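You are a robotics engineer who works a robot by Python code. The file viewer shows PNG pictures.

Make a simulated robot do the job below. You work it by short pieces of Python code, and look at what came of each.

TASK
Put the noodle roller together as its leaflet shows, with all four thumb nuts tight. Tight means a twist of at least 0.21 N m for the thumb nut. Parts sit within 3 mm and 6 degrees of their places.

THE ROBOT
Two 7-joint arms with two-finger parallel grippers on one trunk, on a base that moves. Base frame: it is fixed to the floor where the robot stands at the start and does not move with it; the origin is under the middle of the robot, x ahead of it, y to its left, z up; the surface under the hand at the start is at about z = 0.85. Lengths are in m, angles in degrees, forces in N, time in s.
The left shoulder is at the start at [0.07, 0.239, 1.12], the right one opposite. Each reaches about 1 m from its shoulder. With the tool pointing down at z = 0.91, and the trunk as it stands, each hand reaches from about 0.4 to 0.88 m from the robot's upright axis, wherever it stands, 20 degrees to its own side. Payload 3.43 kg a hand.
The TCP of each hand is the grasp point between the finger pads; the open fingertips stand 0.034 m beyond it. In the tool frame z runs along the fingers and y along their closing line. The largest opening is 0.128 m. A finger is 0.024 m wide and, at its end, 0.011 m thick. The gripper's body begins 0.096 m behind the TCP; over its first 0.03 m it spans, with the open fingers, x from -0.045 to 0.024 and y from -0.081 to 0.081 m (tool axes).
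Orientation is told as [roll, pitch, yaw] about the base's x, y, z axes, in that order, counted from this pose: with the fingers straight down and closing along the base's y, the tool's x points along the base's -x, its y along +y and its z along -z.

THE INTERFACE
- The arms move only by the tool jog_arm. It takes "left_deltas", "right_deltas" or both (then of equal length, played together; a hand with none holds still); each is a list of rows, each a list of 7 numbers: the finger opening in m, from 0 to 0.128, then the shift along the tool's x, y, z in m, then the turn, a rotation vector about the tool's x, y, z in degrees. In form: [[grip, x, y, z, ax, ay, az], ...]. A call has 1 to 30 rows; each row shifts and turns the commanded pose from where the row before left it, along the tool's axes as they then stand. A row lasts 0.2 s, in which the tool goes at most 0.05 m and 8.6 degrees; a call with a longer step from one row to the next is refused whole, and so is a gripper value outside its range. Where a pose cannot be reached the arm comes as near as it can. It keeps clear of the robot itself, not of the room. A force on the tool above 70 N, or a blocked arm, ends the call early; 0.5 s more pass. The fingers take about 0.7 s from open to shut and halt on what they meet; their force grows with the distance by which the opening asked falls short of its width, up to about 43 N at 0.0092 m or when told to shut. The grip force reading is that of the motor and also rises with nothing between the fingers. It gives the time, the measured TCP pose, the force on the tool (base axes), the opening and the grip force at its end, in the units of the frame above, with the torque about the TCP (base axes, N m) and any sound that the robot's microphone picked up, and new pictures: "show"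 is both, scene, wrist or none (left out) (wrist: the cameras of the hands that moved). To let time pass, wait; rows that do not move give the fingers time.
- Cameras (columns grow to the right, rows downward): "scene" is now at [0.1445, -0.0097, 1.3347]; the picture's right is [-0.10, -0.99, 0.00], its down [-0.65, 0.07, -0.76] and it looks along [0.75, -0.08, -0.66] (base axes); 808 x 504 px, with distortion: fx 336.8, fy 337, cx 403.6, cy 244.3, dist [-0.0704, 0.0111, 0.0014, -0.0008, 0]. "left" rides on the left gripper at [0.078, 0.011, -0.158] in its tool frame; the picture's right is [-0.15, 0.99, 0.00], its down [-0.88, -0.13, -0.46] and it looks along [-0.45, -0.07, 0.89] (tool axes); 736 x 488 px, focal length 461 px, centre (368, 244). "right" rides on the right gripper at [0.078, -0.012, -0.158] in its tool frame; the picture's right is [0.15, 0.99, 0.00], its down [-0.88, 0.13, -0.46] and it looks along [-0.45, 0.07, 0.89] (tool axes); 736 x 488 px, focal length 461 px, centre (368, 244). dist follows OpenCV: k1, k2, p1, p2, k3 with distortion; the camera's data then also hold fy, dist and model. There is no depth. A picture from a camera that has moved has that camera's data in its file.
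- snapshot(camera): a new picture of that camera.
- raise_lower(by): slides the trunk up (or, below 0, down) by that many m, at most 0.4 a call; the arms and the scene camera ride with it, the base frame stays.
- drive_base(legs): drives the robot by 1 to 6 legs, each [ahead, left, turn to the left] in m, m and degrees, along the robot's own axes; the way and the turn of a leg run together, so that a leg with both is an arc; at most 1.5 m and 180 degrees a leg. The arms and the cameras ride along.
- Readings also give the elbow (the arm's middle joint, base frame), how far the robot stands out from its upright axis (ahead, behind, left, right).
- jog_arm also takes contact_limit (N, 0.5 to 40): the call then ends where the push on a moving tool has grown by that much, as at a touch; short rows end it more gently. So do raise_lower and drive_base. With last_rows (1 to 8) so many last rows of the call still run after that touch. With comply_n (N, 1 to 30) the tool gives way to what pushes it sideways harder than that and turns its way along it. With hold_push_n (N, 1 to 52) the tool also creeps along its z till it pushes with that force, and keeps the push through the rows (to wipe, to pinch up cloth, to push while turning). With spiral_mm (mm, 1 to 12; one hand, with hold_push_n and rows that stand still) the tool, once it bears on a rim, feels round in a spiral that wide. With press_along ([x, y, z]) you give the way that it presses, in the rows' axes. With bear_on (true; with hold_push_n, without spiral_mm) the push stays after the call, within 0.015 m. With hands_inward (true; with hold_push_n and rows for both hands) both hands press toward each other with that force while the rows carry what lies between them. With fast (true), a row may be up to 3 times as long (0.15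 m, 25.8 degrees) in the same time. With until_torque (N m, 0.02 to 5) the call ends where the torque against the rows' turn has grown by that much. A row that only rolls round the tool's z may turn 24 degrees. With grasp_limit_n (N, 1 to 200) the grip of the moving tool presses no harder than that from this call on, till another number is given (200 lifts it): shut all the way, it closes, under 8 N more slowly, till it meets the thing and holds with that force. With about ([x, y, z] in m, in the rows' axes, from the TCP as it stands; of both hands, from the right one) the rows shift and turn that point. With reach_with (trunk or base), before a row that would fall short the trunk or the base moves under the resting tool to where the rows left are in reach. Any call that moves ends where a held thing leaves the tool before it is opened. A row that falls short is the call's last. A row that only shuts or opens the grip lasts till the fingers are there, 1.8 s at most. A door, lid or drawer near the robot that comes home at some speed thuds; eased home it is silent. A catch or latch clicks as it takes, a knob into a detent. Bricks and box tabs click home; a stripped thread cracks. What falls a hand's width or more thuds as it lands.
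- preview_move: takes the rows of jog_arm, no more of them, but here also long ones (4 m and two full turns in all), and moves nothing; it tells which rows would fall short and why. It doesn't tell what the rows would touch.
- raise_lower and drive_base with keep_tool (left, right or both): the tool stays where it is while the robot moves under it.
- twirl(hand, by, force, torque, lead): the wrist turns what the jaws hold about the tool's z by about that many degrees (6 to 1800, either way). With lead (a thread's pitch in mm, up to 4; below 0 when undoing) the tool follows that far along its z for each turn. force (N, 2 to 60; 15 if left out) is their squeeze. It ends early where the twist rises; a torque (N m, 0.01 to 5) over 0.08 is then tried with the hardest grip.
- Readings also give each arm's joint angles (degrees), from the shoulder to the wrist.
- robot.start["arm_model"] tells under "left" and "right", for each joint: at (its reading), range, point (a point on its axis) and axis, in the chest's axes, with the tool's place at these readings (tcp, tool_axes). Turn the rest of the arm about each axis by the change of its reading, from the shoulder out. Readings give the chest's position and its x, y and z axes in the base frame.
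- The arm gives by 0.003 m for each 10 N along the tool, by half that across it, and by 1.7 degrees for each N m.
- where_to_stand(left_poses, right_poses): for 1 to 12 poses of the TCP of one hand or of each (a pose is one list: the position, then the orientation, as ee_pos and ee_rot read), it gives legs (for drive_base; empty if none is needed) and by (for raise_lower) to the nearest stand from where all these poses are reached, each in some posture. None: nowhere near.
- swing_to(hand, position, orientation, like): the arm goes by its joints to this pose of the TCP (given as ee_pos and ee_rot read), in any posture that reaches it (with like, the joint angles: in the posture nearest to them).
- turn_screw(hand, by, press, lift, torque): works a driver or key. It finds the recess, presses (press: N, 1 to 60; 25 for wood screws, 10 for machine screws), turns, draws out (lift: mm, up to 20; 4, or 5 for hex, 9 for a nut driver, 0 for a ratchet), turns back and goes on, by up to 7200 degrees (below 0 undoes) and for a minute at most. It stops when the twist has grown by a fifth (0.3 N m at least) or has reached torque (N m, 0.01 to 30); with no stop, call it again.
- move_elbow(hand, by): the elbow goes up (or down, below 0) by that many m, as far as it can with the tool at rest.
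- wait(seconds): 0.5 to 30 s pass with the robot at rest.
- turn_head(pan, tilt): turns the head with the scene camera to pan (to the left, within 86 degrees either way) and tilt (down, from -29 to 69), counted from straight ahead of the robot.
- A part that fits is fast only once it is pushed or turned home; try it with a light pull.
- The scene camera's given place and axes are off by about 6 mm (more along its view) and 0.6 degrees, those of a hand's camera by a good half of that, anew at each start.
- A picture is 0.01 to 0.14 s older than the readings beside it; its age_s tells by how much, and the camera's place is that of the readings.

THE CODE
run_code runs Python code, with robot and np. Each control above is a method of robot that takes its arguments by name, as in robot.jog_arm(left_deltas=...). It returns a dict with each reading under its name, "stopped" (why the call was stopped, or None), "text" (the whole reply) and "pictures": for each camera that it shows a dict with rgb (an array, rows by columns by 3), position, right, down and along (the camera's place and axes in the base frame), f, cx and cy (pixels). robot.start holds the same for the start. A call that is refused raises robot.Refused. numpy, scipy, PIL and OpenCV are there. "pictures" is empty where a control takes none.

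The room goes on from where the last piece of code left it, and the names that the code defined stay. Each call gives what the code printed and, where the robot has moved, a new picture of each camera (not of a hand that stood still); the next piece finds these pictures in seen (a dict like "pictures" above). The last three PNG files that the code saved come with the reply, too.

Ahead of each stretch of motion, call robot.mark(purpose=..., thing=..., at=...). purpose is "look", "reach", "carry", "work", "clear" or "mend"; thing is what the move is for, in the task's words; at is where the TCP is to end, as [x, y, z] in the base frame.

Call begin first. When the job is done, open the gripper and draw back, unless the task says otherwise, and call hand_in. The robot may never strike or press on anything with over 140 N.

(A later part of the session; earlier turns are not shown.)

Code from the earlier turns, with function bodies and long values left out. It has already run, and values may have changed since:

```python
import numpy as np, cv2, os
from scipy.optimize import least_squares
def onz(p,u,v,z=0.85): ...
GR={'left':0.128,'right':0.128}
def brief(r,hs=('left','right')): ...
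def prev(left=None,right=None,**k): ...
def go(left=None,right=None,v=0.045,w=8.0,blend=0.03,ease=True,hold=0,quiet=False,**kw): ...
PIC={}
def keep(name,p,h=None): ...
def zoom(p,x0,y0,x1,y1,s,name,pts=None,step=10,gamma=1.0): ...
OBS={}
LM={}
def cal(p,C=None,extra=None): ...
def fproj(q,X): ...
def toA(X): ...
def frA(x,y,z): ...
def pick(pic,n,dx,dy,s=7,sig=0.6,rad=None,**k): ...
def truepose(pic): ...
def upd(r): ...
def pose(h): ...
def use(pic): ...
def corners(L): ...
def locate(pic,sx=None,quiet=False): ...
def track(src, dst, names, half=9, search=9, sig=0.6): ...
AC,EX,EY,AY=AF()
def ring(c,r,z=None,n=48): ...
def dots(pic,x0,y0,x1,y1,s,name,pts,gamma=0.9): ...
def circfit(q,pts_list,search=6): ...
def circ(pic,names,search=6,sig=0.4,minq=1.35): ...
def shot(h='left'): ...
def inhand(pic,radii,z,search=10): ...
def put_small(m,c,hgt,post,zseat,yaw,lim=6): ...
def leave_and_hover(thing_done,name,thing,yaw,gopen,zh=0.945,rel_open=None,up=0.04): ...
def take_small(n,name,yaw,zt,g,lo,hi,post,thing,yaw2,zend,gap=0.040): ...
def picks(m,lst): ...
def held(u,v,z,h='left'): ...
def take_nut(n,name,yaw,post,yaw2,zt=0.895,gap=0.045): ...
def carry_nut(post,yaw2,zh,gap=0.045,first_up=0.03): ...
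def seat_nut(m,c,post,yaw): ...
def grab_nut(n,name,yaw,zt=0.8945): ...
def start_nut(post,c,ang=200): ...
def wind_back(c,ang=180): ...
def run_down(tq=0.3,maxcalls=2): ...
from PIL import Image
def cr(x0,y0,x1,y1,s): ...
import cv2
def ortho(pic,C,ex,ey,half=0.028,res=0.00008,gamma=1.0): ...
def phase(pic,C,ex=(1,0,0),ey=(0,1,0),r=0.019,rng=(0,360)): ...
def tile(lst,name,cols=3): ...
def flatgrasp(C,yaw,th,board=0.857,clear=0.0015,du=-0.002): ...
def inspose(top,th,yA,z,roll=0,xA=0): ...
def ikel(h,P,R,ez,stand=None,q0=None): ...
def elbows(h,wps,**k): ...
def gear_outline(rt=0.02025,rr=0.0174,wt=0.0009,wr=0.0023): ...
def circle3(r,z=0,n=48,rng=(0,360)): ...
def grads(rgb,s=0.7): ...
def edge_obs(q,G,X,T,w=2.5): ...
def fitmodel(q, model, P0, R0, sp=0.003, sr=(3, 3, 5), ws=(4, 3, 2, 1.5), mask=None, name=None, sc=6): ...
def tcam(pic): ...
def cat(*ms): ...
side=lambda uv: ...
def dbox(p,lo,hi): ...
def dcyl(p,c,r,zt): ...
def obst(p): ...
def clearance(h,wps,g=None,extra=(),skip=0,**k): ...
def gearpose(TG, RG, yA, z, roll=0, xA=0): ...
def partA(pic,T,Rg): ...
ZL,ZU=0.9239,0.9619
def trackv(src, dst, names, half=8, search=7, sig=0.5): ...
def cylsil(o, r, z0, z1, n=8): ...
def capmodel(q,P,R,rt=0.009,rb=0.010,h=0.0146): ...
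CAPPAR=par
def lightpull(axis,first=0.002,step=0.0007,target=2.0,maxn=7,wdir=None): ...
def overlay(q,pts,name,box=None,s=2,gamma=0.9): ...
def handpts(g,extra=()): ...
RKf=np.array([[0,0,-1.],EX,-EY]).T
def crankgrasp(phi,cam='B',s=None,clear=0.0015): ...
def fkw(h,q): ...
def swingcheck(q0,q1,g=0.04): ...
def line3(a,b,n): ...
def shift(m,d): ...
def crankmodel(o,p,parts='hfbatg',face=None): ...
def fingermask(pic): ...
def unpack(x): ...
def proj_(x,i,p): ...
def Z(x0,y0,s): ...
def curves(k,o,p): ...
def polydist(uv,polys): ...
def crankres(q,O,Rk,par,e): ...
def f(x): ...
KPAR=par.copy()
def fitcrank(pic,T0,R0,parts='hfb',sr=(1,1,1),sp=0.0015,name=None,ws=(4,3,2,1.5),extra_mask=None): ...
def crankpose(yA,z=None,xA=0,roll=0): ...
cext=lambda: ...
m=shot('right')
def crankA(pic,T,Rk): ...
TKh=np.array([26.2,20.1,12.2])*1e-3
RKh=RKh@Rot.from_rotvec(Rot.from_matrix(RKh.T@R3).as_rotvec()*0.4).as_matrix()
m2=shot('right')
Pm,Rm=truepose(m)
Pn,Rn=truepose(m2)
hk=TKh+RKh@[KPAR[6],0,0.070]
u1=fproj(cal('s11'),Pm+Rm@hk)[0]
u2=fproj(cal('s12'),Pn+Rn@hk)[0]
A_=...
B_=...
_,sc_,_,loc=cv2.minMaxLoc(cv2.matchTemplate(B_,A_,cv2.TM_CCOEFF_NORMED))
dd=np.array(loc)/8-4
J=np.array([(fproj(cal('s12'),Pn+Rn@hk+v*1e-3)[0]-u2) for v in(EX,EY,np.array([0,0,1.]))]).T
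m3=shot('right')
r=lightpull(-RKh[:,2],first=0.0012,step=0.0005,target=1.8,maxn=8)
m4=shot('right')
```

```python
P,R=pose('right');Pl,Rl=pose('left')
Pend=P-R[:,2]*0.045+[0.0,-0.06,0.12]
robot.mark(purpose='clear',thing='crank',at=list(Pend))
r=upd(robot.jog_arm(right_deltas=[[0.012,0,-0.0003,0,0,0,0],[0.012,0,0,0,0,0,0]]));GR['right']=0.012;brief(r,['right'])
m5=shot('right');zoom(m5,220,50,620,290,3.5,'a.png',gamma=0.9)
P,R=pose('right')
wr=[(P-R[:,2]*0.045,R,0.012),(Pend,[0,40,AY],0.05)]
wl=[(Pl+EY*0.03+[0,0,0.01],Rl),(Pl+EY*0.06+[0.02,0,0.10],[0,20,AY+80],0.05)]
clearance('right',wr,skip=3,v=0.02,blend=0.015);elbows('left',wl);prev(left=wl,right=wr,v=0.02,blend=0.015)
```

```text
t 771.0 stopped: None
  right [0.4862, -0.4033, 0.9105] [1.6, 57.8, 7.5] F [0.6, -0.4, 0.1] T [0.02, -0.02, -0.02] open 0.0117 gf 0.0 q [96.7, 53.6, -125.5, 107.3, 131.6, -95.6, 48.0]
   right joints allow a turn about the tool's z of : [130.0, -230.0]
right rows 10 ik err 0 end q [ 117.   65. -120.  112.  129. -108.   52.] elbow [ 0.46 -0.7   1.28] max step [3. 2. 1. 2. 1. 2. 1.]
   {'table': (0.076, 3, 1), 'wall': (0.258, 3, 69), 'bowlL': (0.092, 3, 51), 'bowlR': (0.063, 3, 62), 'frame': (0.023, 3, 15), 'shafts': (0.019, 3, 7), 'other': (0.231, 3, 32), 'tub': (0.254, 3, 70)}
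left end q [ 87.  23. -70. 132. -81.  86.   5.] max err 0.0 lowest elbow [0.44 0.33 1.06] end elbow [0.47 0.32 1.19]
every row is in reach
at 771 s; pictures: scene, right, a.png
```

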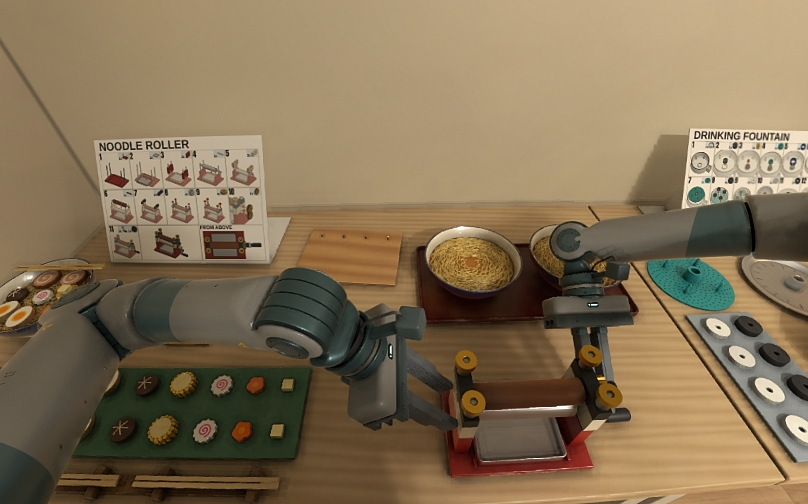

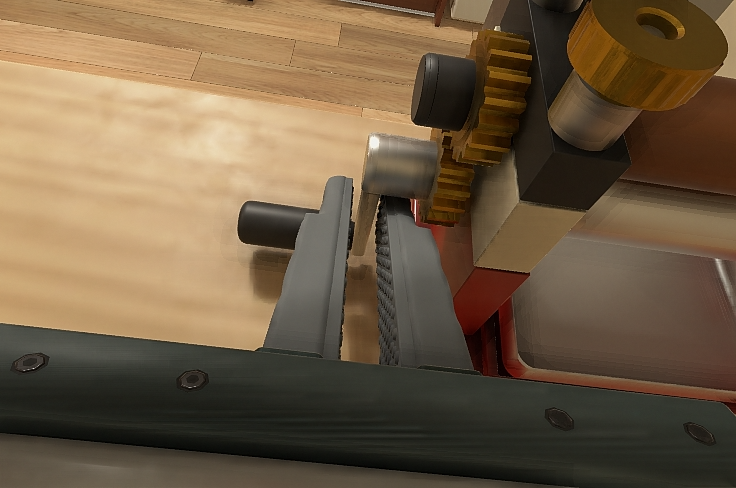

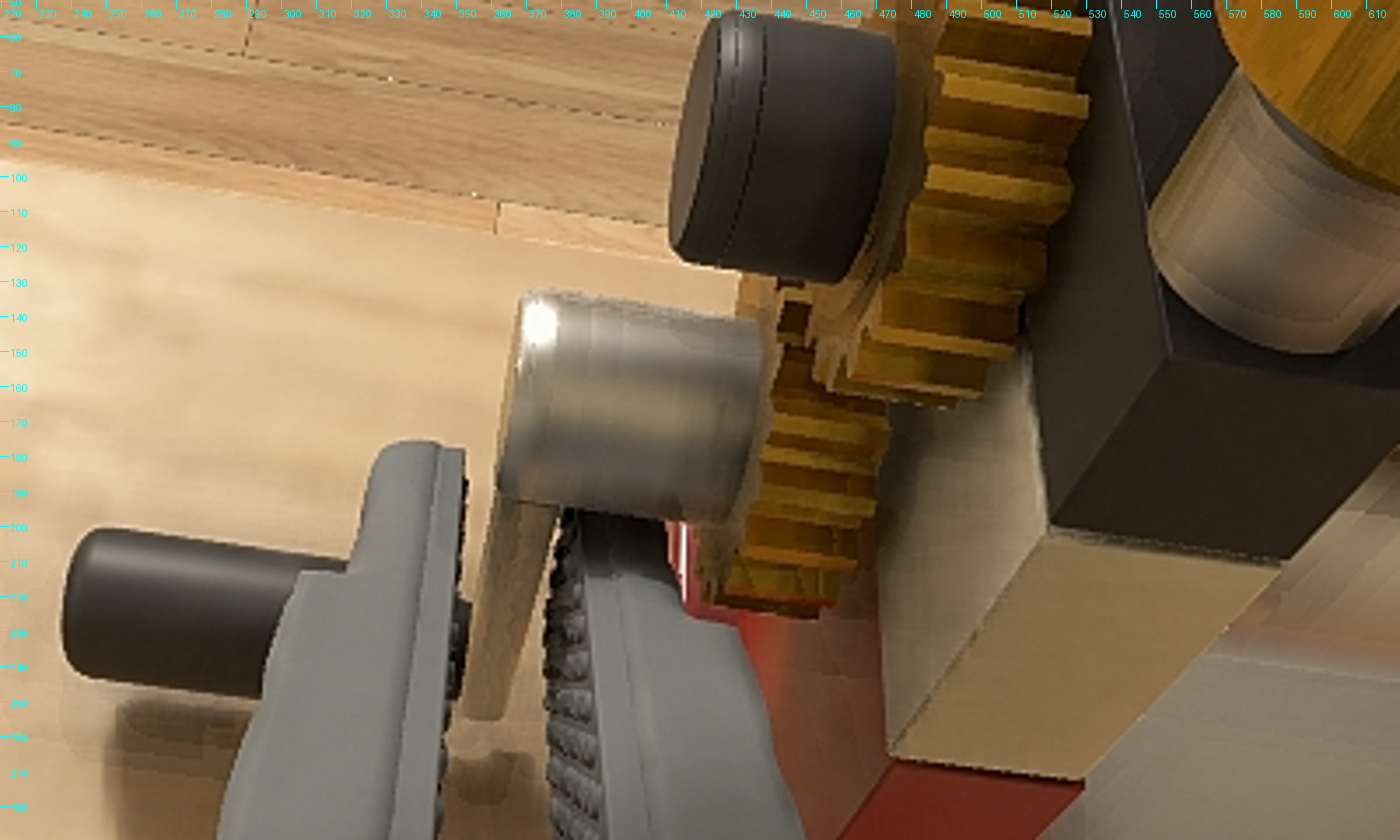

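```python
zoom('l64',60,30,410,200,4.2,'a.png',gamma=0.9,pts=fproj(cal('l64'),np.array([LM[n] for n in['kNL','kNR']])))
zoom('l63',150,0,440,200,4.5,'b.png',gamma=0.9,pts=fproj(cal('l63'),np.array([LM[n] for n in['kNL','kFL']])))
zoom('l55',170,40,440,350,4,'c.png',gamma=0.9,pts=fproj(cal('l55'),np.array([LM[n] for n in['kNL','kFL','kNR','kFR']])))
```

```text
at 771 s; pictures: a.png, b.png, c.png
```

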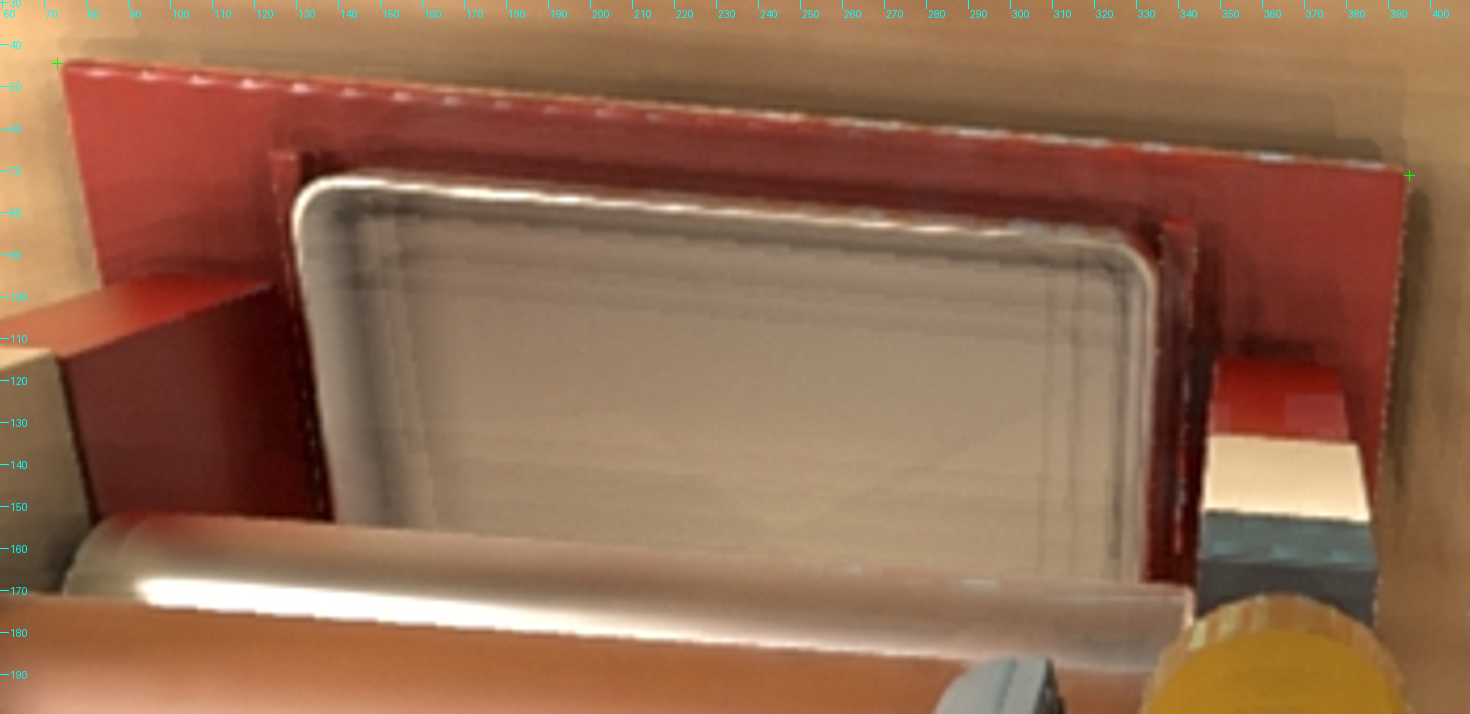

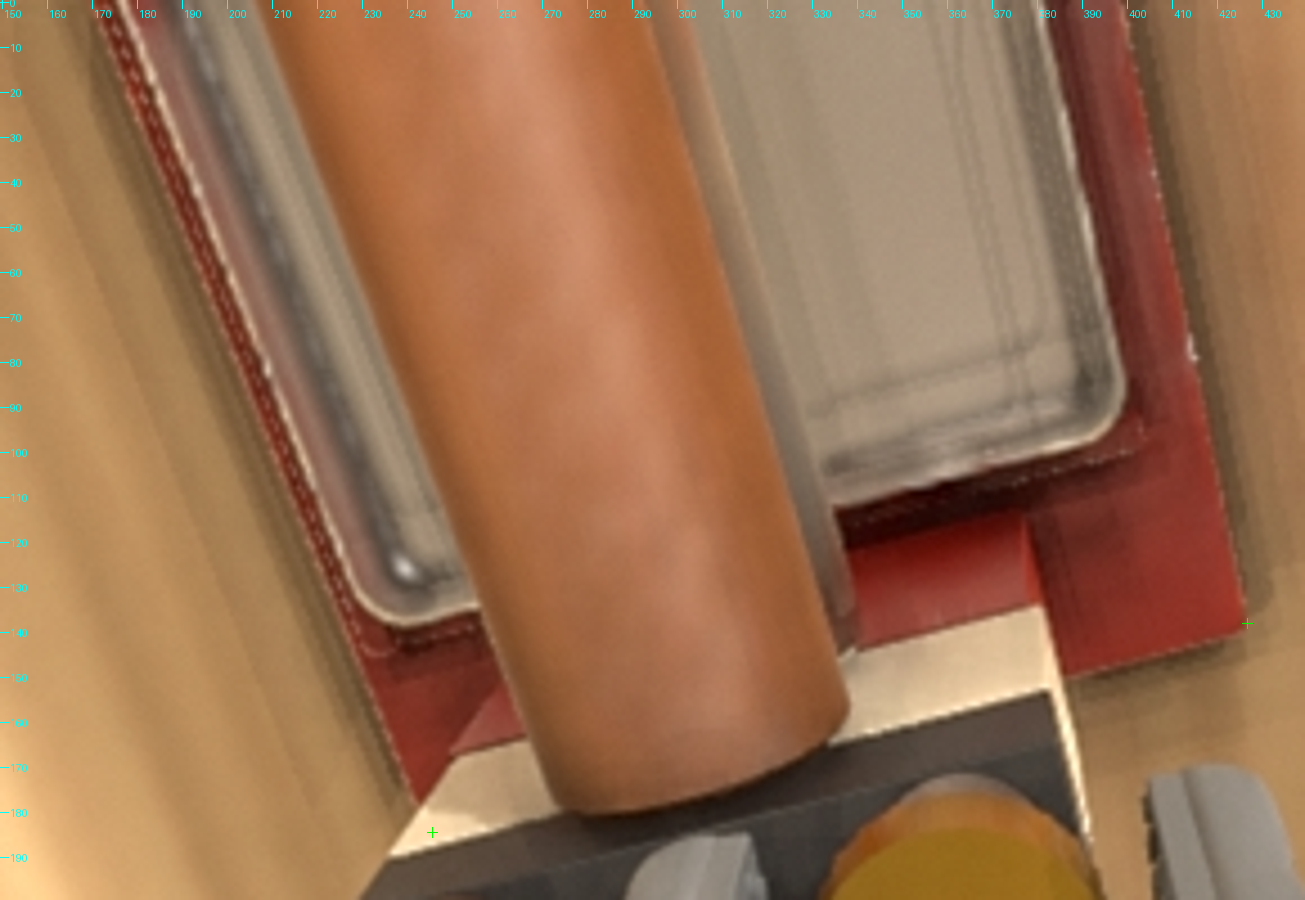

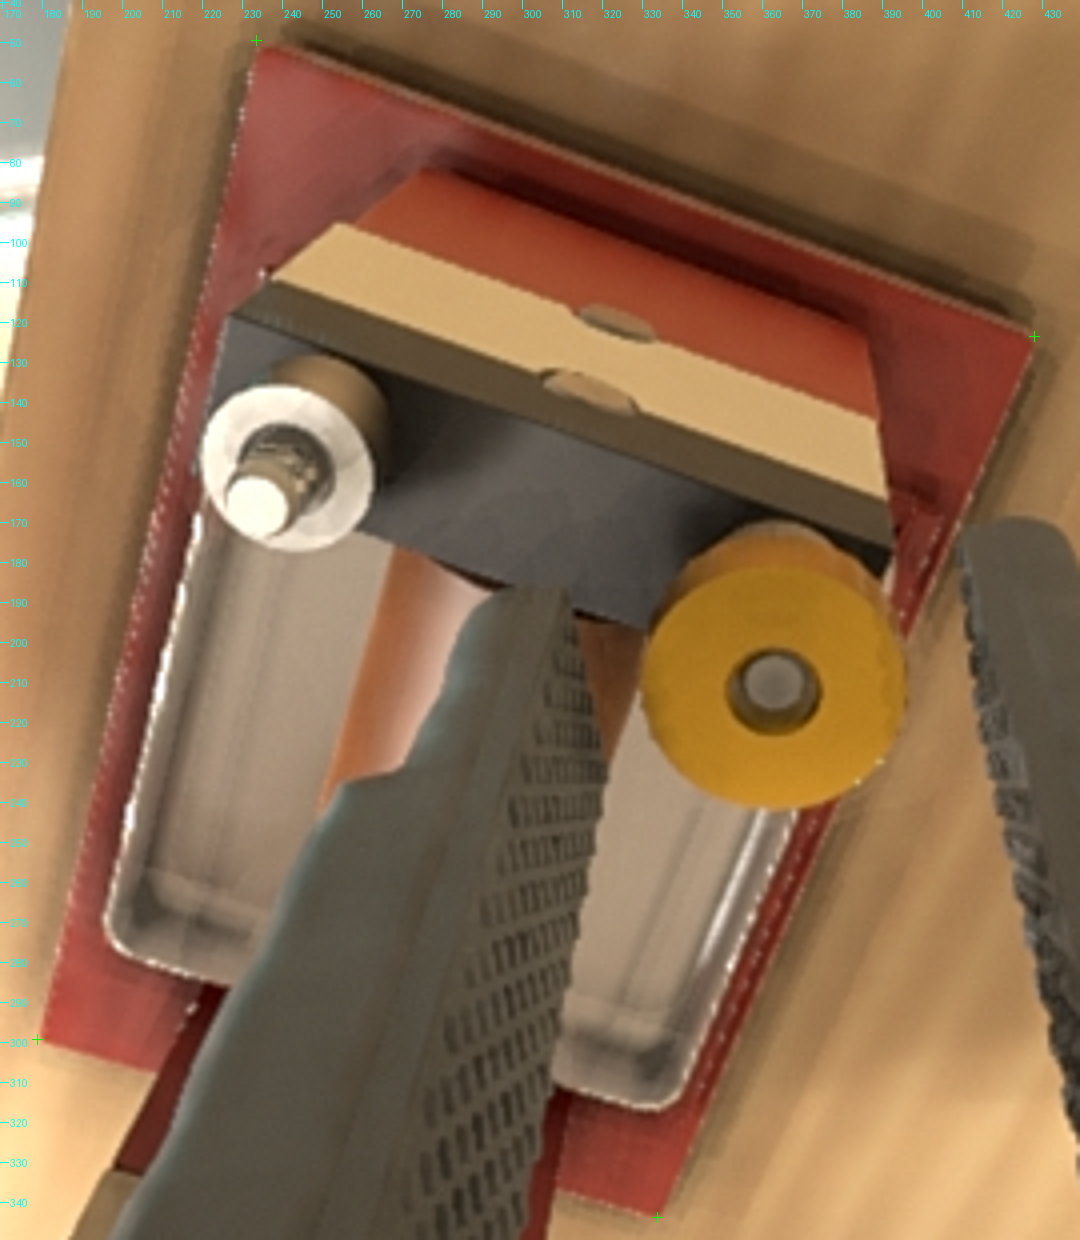

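```python
za,zb,zc=Z(60,30,4.2),Z(150,0,4.5),Z(170,40,4)
for p,z_,d in[('l64',za,dict(kNR=(64,66),kNL=(1408,172))),('l63',zb,dict(kNL=(1247,628))),('l55',zc,dict(kNL=(255,45),kFL=(1035,337),kNR=(41,1041),kFR=(660,1215)))]:
    for n_,xy in d.items(): OBS[(p,n_)]=(z_([xy])[0],0.6)
OBS[('l55','NL')]=(zc([(256,506)])[0],0.4);OBS[('l55','FL')]=(zc([(774,683)])[0],0.4)
for p in('l64','l63','l55'): locate(p)
RIM=[('l64','R',za([(296,240),(318,400),(330,490)])),('l64','L',za([(1155,320),(1148,450),(1140,560)])),('l64','N',za([(450,190),(700,210),(950,232)])),
('l63','F',zb([(140,40),(240,310),(325,520)])),('l63','N',zb([(1050,50),(1095,240),(1118,350)])),('l63','L',zb([(870,495),(1040,448),(455,615)])),
('l55','N',zc([(190,560),(150,730),(118,870)])),('l55','F',zc([(780,850),(735,970),(700,1055)])),('l55','R',zc([(170,970),(215,982),(580,1090),(630,1104)]))]
def rimres(x):
    cx,cy,th,hx,hy,z=x;out=[]
    for p,sd_,uv in RIM:
        for u,v in uv:
            a=toA(onz(cal(p),u,v,z))[:2]-[cx,cy];a=np.array([a[0]*np.cos(th)+a[1]*np.sin(th),-a[0]*np.sin(th)+a[1]*np.cos(th)])
            out.append(dict(R=a[1]+hy,L=a[1]-hy,N=a[0]+hx,F=a[0]-hx)[sd_]*1e3)
    return out
s=least_squares(rimres,[0,0,0,0.055,0.066,0.878],x_scale=1e-3);print((s.x*1e3).round(1),np.degrees(s.x[2]).round(2),np.round(s.fun,1))
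for z in(0.874,0.878,0.882):
    s2=least_squares(lambda x:rimres(np.r_[x,z]),s.x[:5],x_scale=1e-3);print(z,(s2.x*1e3).round(1),s2.cost.round(1))
```

```text
l64 extra [ 0.1  0.2 -0.5] [-0.04 -0.13  0.13] {'kNR': 0.5, 'kNL': 0.7}
l63 extra [-0.  -0.1 -0. ] [ 0.09  0.   -0.01] {'kNL': 0.1}
l55 extra [-0.4 -0.5 -0.2] [-0.06  0.    0.11] {'kNL': 0.9, 'kFL': 0.1, 'kNR': 0.2, 'kFR': 0.6, 'NL': 0.3, 'FL': 0.5}
[  0.6   1.2   3.2  58.8  64.8 880.9] 0.19 [-0.1 -0.4 -0.6  0.  -0.3 -0.9 -0.3 -0.1  0.3 -0.6  0.5  0.4  0.2 -0.2  0.   0.1  0.   1.1  0.3 -0.  -0.1 -0.6  0.2  0.2  0.3  0.5  0.1  0.2]
0.874 [ 1.4 -0.7 -1.5 59.8 67.2] 11.3
0.878 [ 1.   0.4  1.3 59.2 65.8] 3.9
0.882 [ 0.5  1.5  4.  58.6 64.5] 2.5
at 771 s; pictures: none, as the robot has not moved
```

```python
robot.mark(purpose='clear',thing='noodle roller',at=list(Pend))
r=go(left=wl,right=wr,v=0.02,blend=0.015);print(r['left_elbow'],r['right_elbow'])
fl=shot('left');fr=shot('right');keep('s13',robot.snapshot(camera='scene')['pictures']['scene'],'scene')
zoom('s13',425,330,665,490,6,'a.png',gamma=0.85)
Image.fromarray(PIC[fr]['rgb']).resize((1472,976),Image.LANCZOS).save('b.png')
```

```text
t 773.7 stopped: None
  left [0.4474, -0.0882, 1.0636] [-0.1, 20.0, 86.2] F [-0.6, 0.5, -0.1] T [-0.03, -0.01, -0.02] open 0.0495 gf 0.1 q [87.3, 22.4, -69.3, 132.7, -80.6, 86.3, 6.0]
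  right [0.5255, -0.4571, 1.0533] [-0.3, 39.8, 6.1] F [-0.2, 0.4, 1.4] T [0.02, 0.01, 0.01] open 0.0498 gf 0.1 q [117.9, 65.1, -119.2, 113.0, 129.9, -108.0, 52.8]
   left joints allow a turn about the tool's z of : [180.0, -170.0]
   right joints allow a turn about the tool's z of : [130.0, -230.0]
[0.4712, 0.3142, 1.1888] [0.4592, -0.699, 1.2782]
at 774 s; pictures: scene, right, left, a.png, b.png
```

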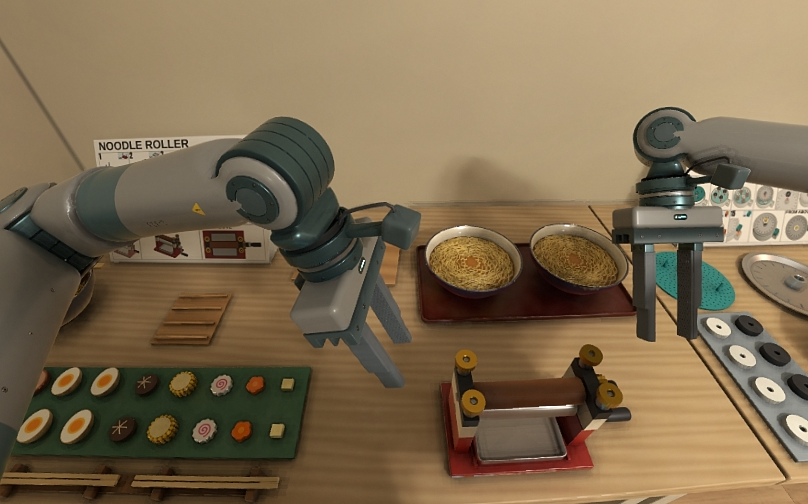

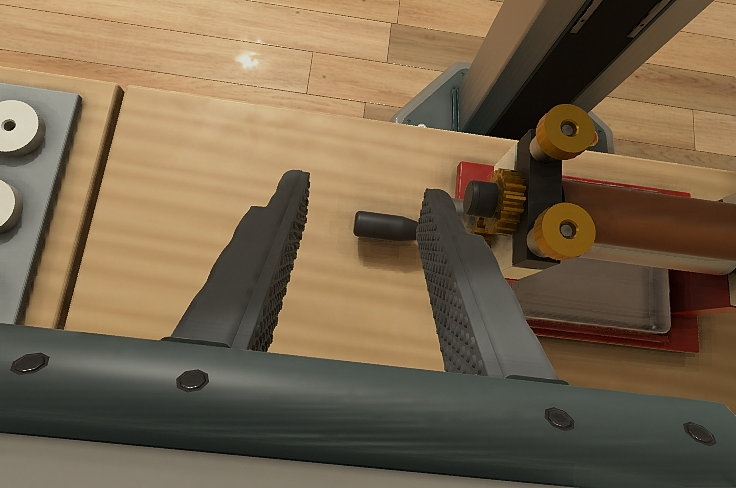

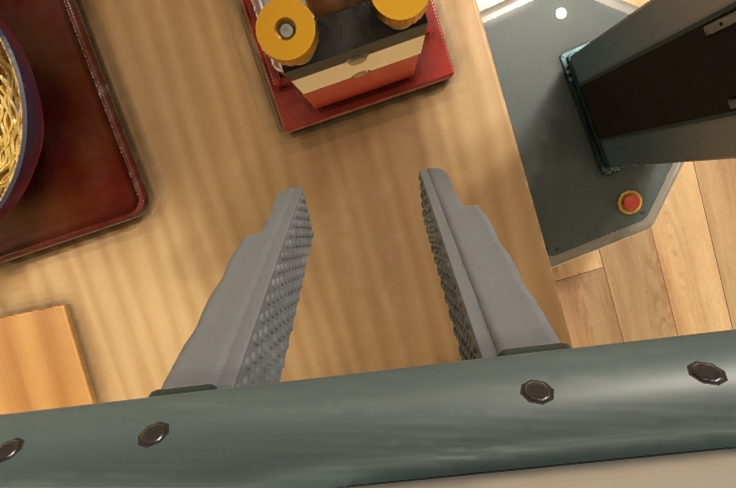

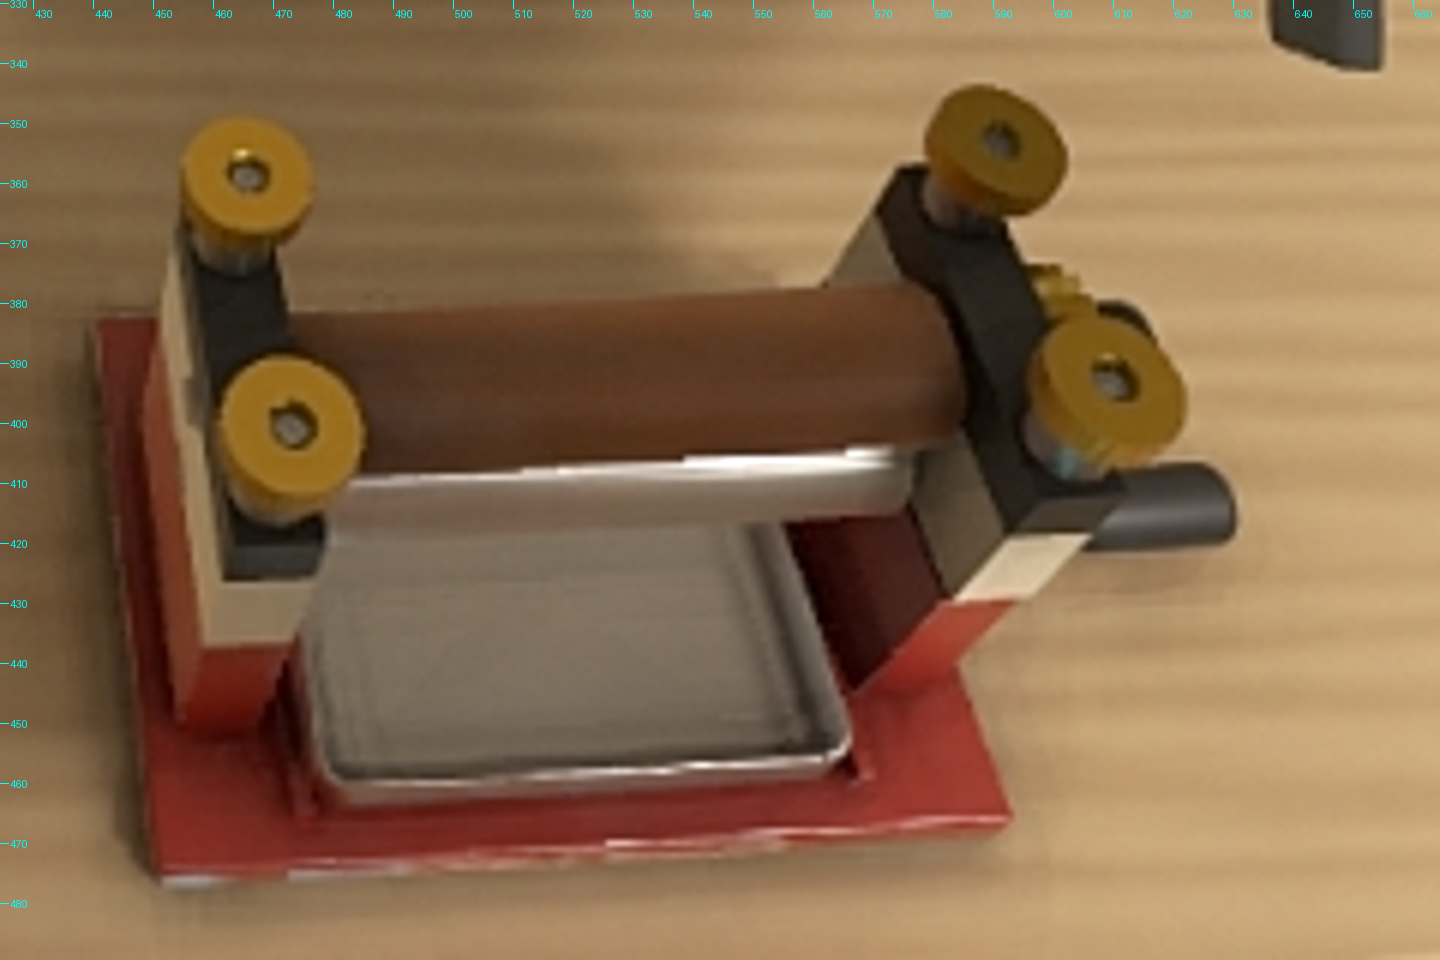

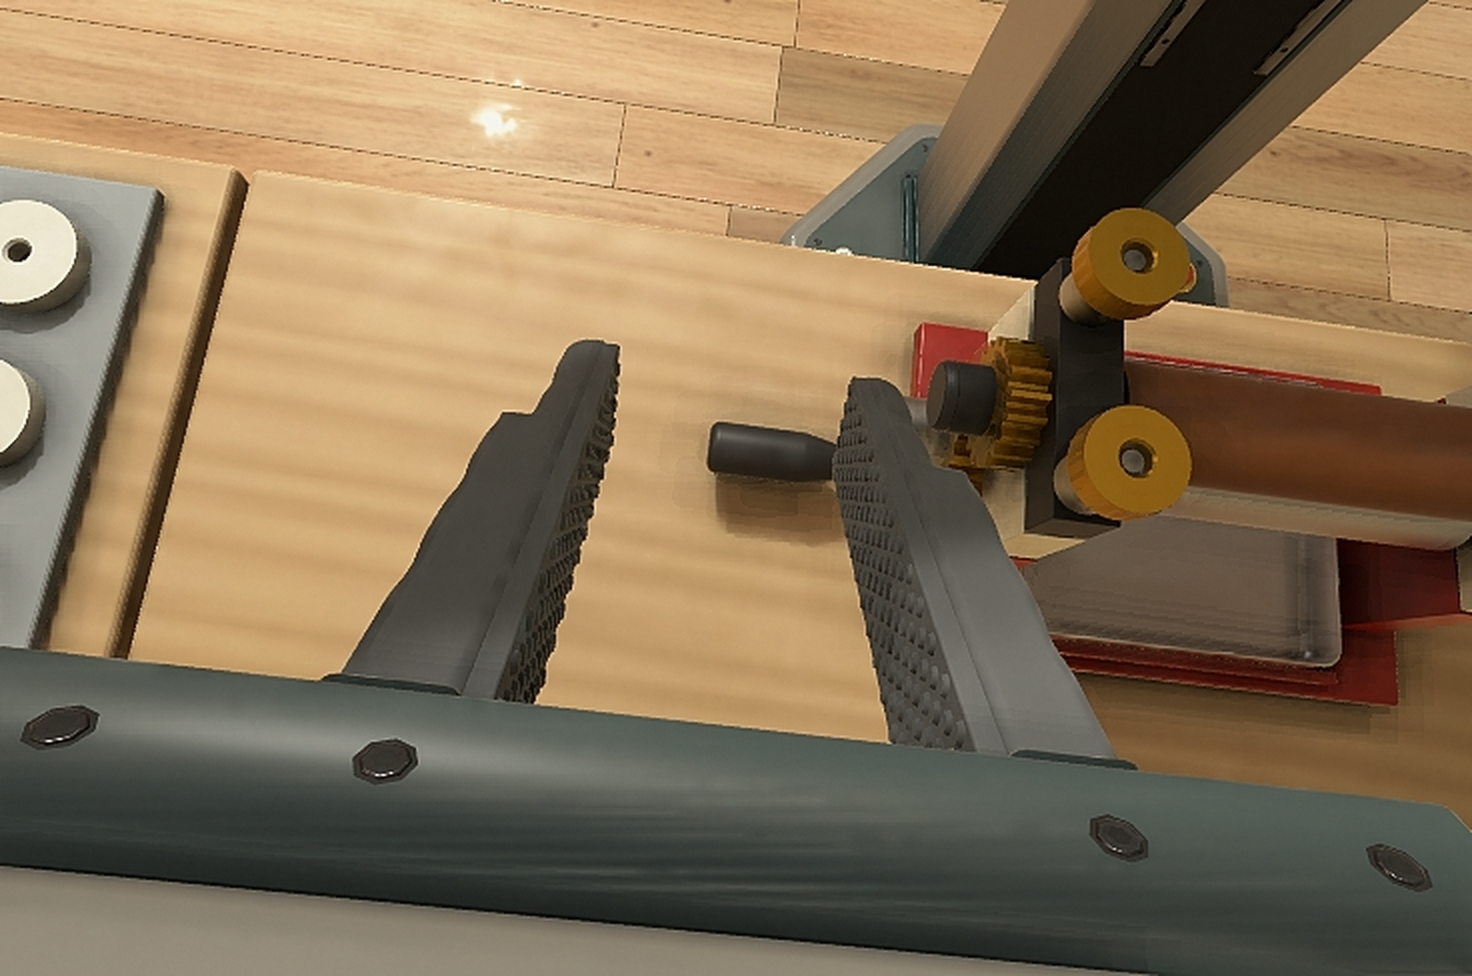

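```python
for n_,uv,sg in[('FR',(567.2,229.2),0.5),('NR',(567.3,128.8),0.5),('kNR',(459.0,161.5),0.8),('kFL',(698.3,351.8),0.8)]: OBS[(fr,n_)]=(np.array(uv),sg)
locate(fr);q=cal(fr)
O=frA(0,-0.111,ZL);X,T=crankmodel(RKf.T@(q['position']-O),KPAR,'g')
capm=capmodel(q,frA(0,-0.125,ZU),np.array([EX,[0,0,-1.],EY]).T,*CAPPAR)[0]@np.array([EX,[0,0,-1.],EY])+frA(0,-0.125,ZU)
nuts=np.vstack([ring(LM[n_],0.014,1.0098,24) for n_ in('FR','NR')])
gear=np.vstack([circle3(0.0201,z,18,(0,180))[0]@np.array([EX,[0,0,1.],EY])+frA(0,-0.109,ZU) for z in(0,0.012)])
overlay(q,[O+X@RKf.T,capm,nuts,gear],'a.png',box=(340,90,620,290),s=5,gamma=0.8)
print('handle end middle (A)',(toA(onz(q,355.0,224.0,ZL-KPAR[6]))*1e3).round(1))
# the upper roller's end gaps
zoom(fr,540,160,600,215,12,'b.png',gamma=0.6)
# nut tops against the post tips, in the left camera
for n_,pic in[('FL','l67'),('NL','l67'),('FR','r91'),('NR','r91')]:
    qq=cal(pic);c0=np.r_[LM[n_][:2],1.0098];d,s_=circfit(qq,[fproj(qq,ring(c0,0.014))],9);print(n_,'top ring shift px',d.round(1),round(s_,2))
```

```text
r108 extra [-1.2  0.3  0.4] [-0.01 -0.11  0.07] {'FR': 0.8, 'NR': 0.1, 'kNR': 1.4, 'kFL': 0.6}
handle end middle (A) [   0.4 -188.   868.5]
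FL top ring shift px [-0.  -4.7] 2.78
NL top ring shift px [ 0.5 -5.1] 2.67
FR top ring shift px [ 1.  -0.7] 2.8
NR top ring shift px [ 0.8 -1. ] 2.72
at 774 s; pictures: a.png, b.png
```

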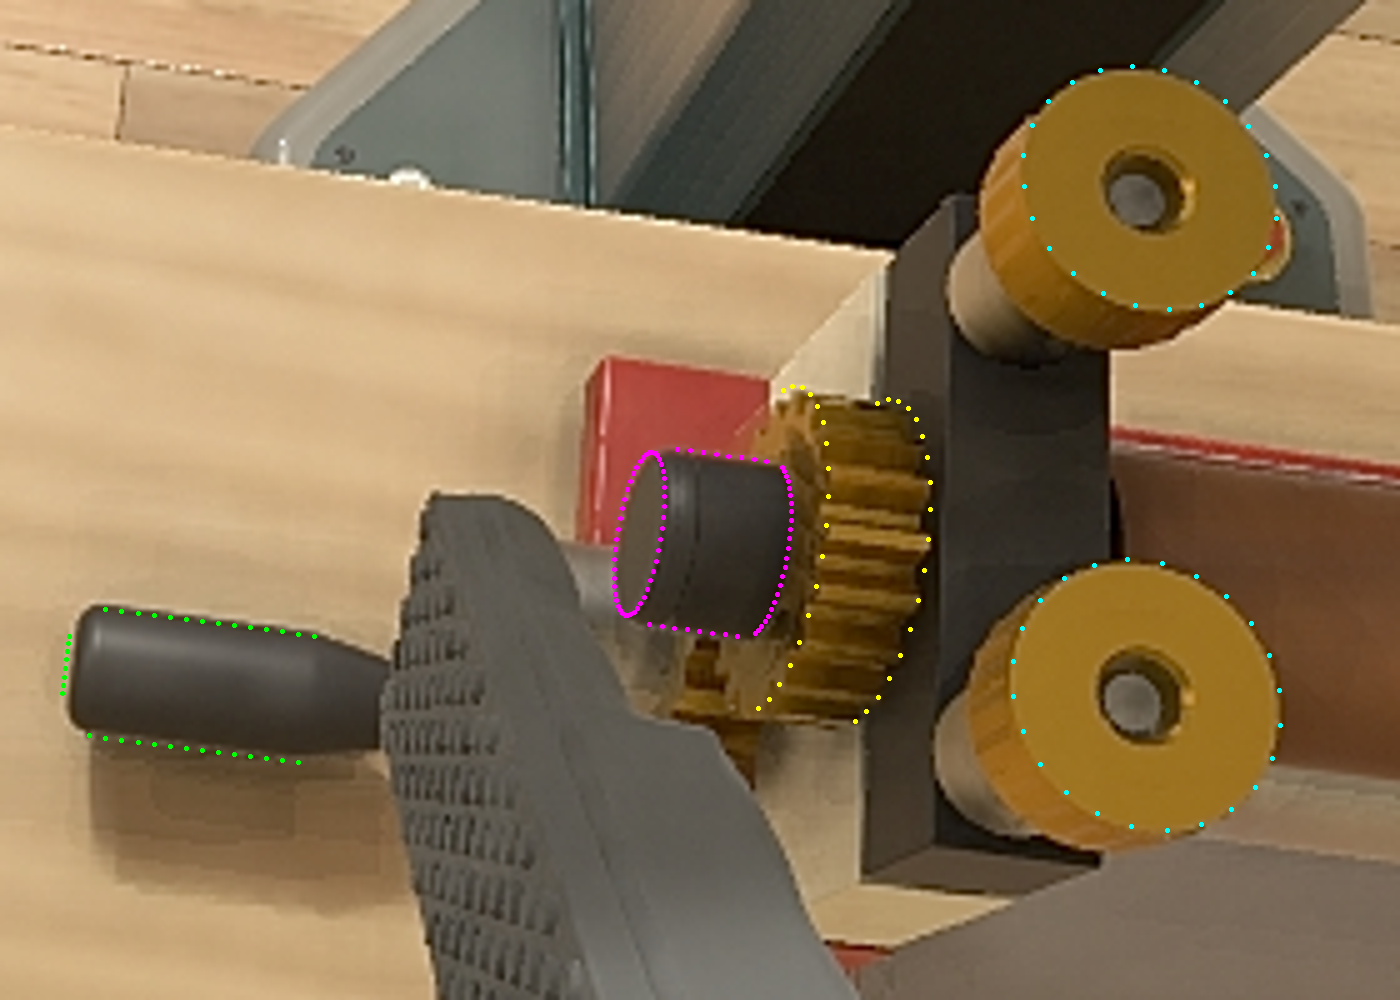

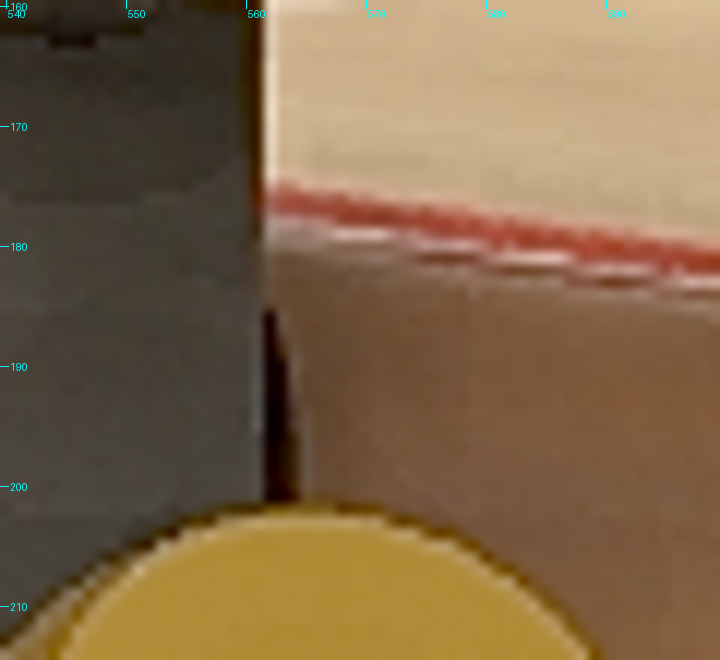

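Request:
hand_in()

```text
Handed in.
```

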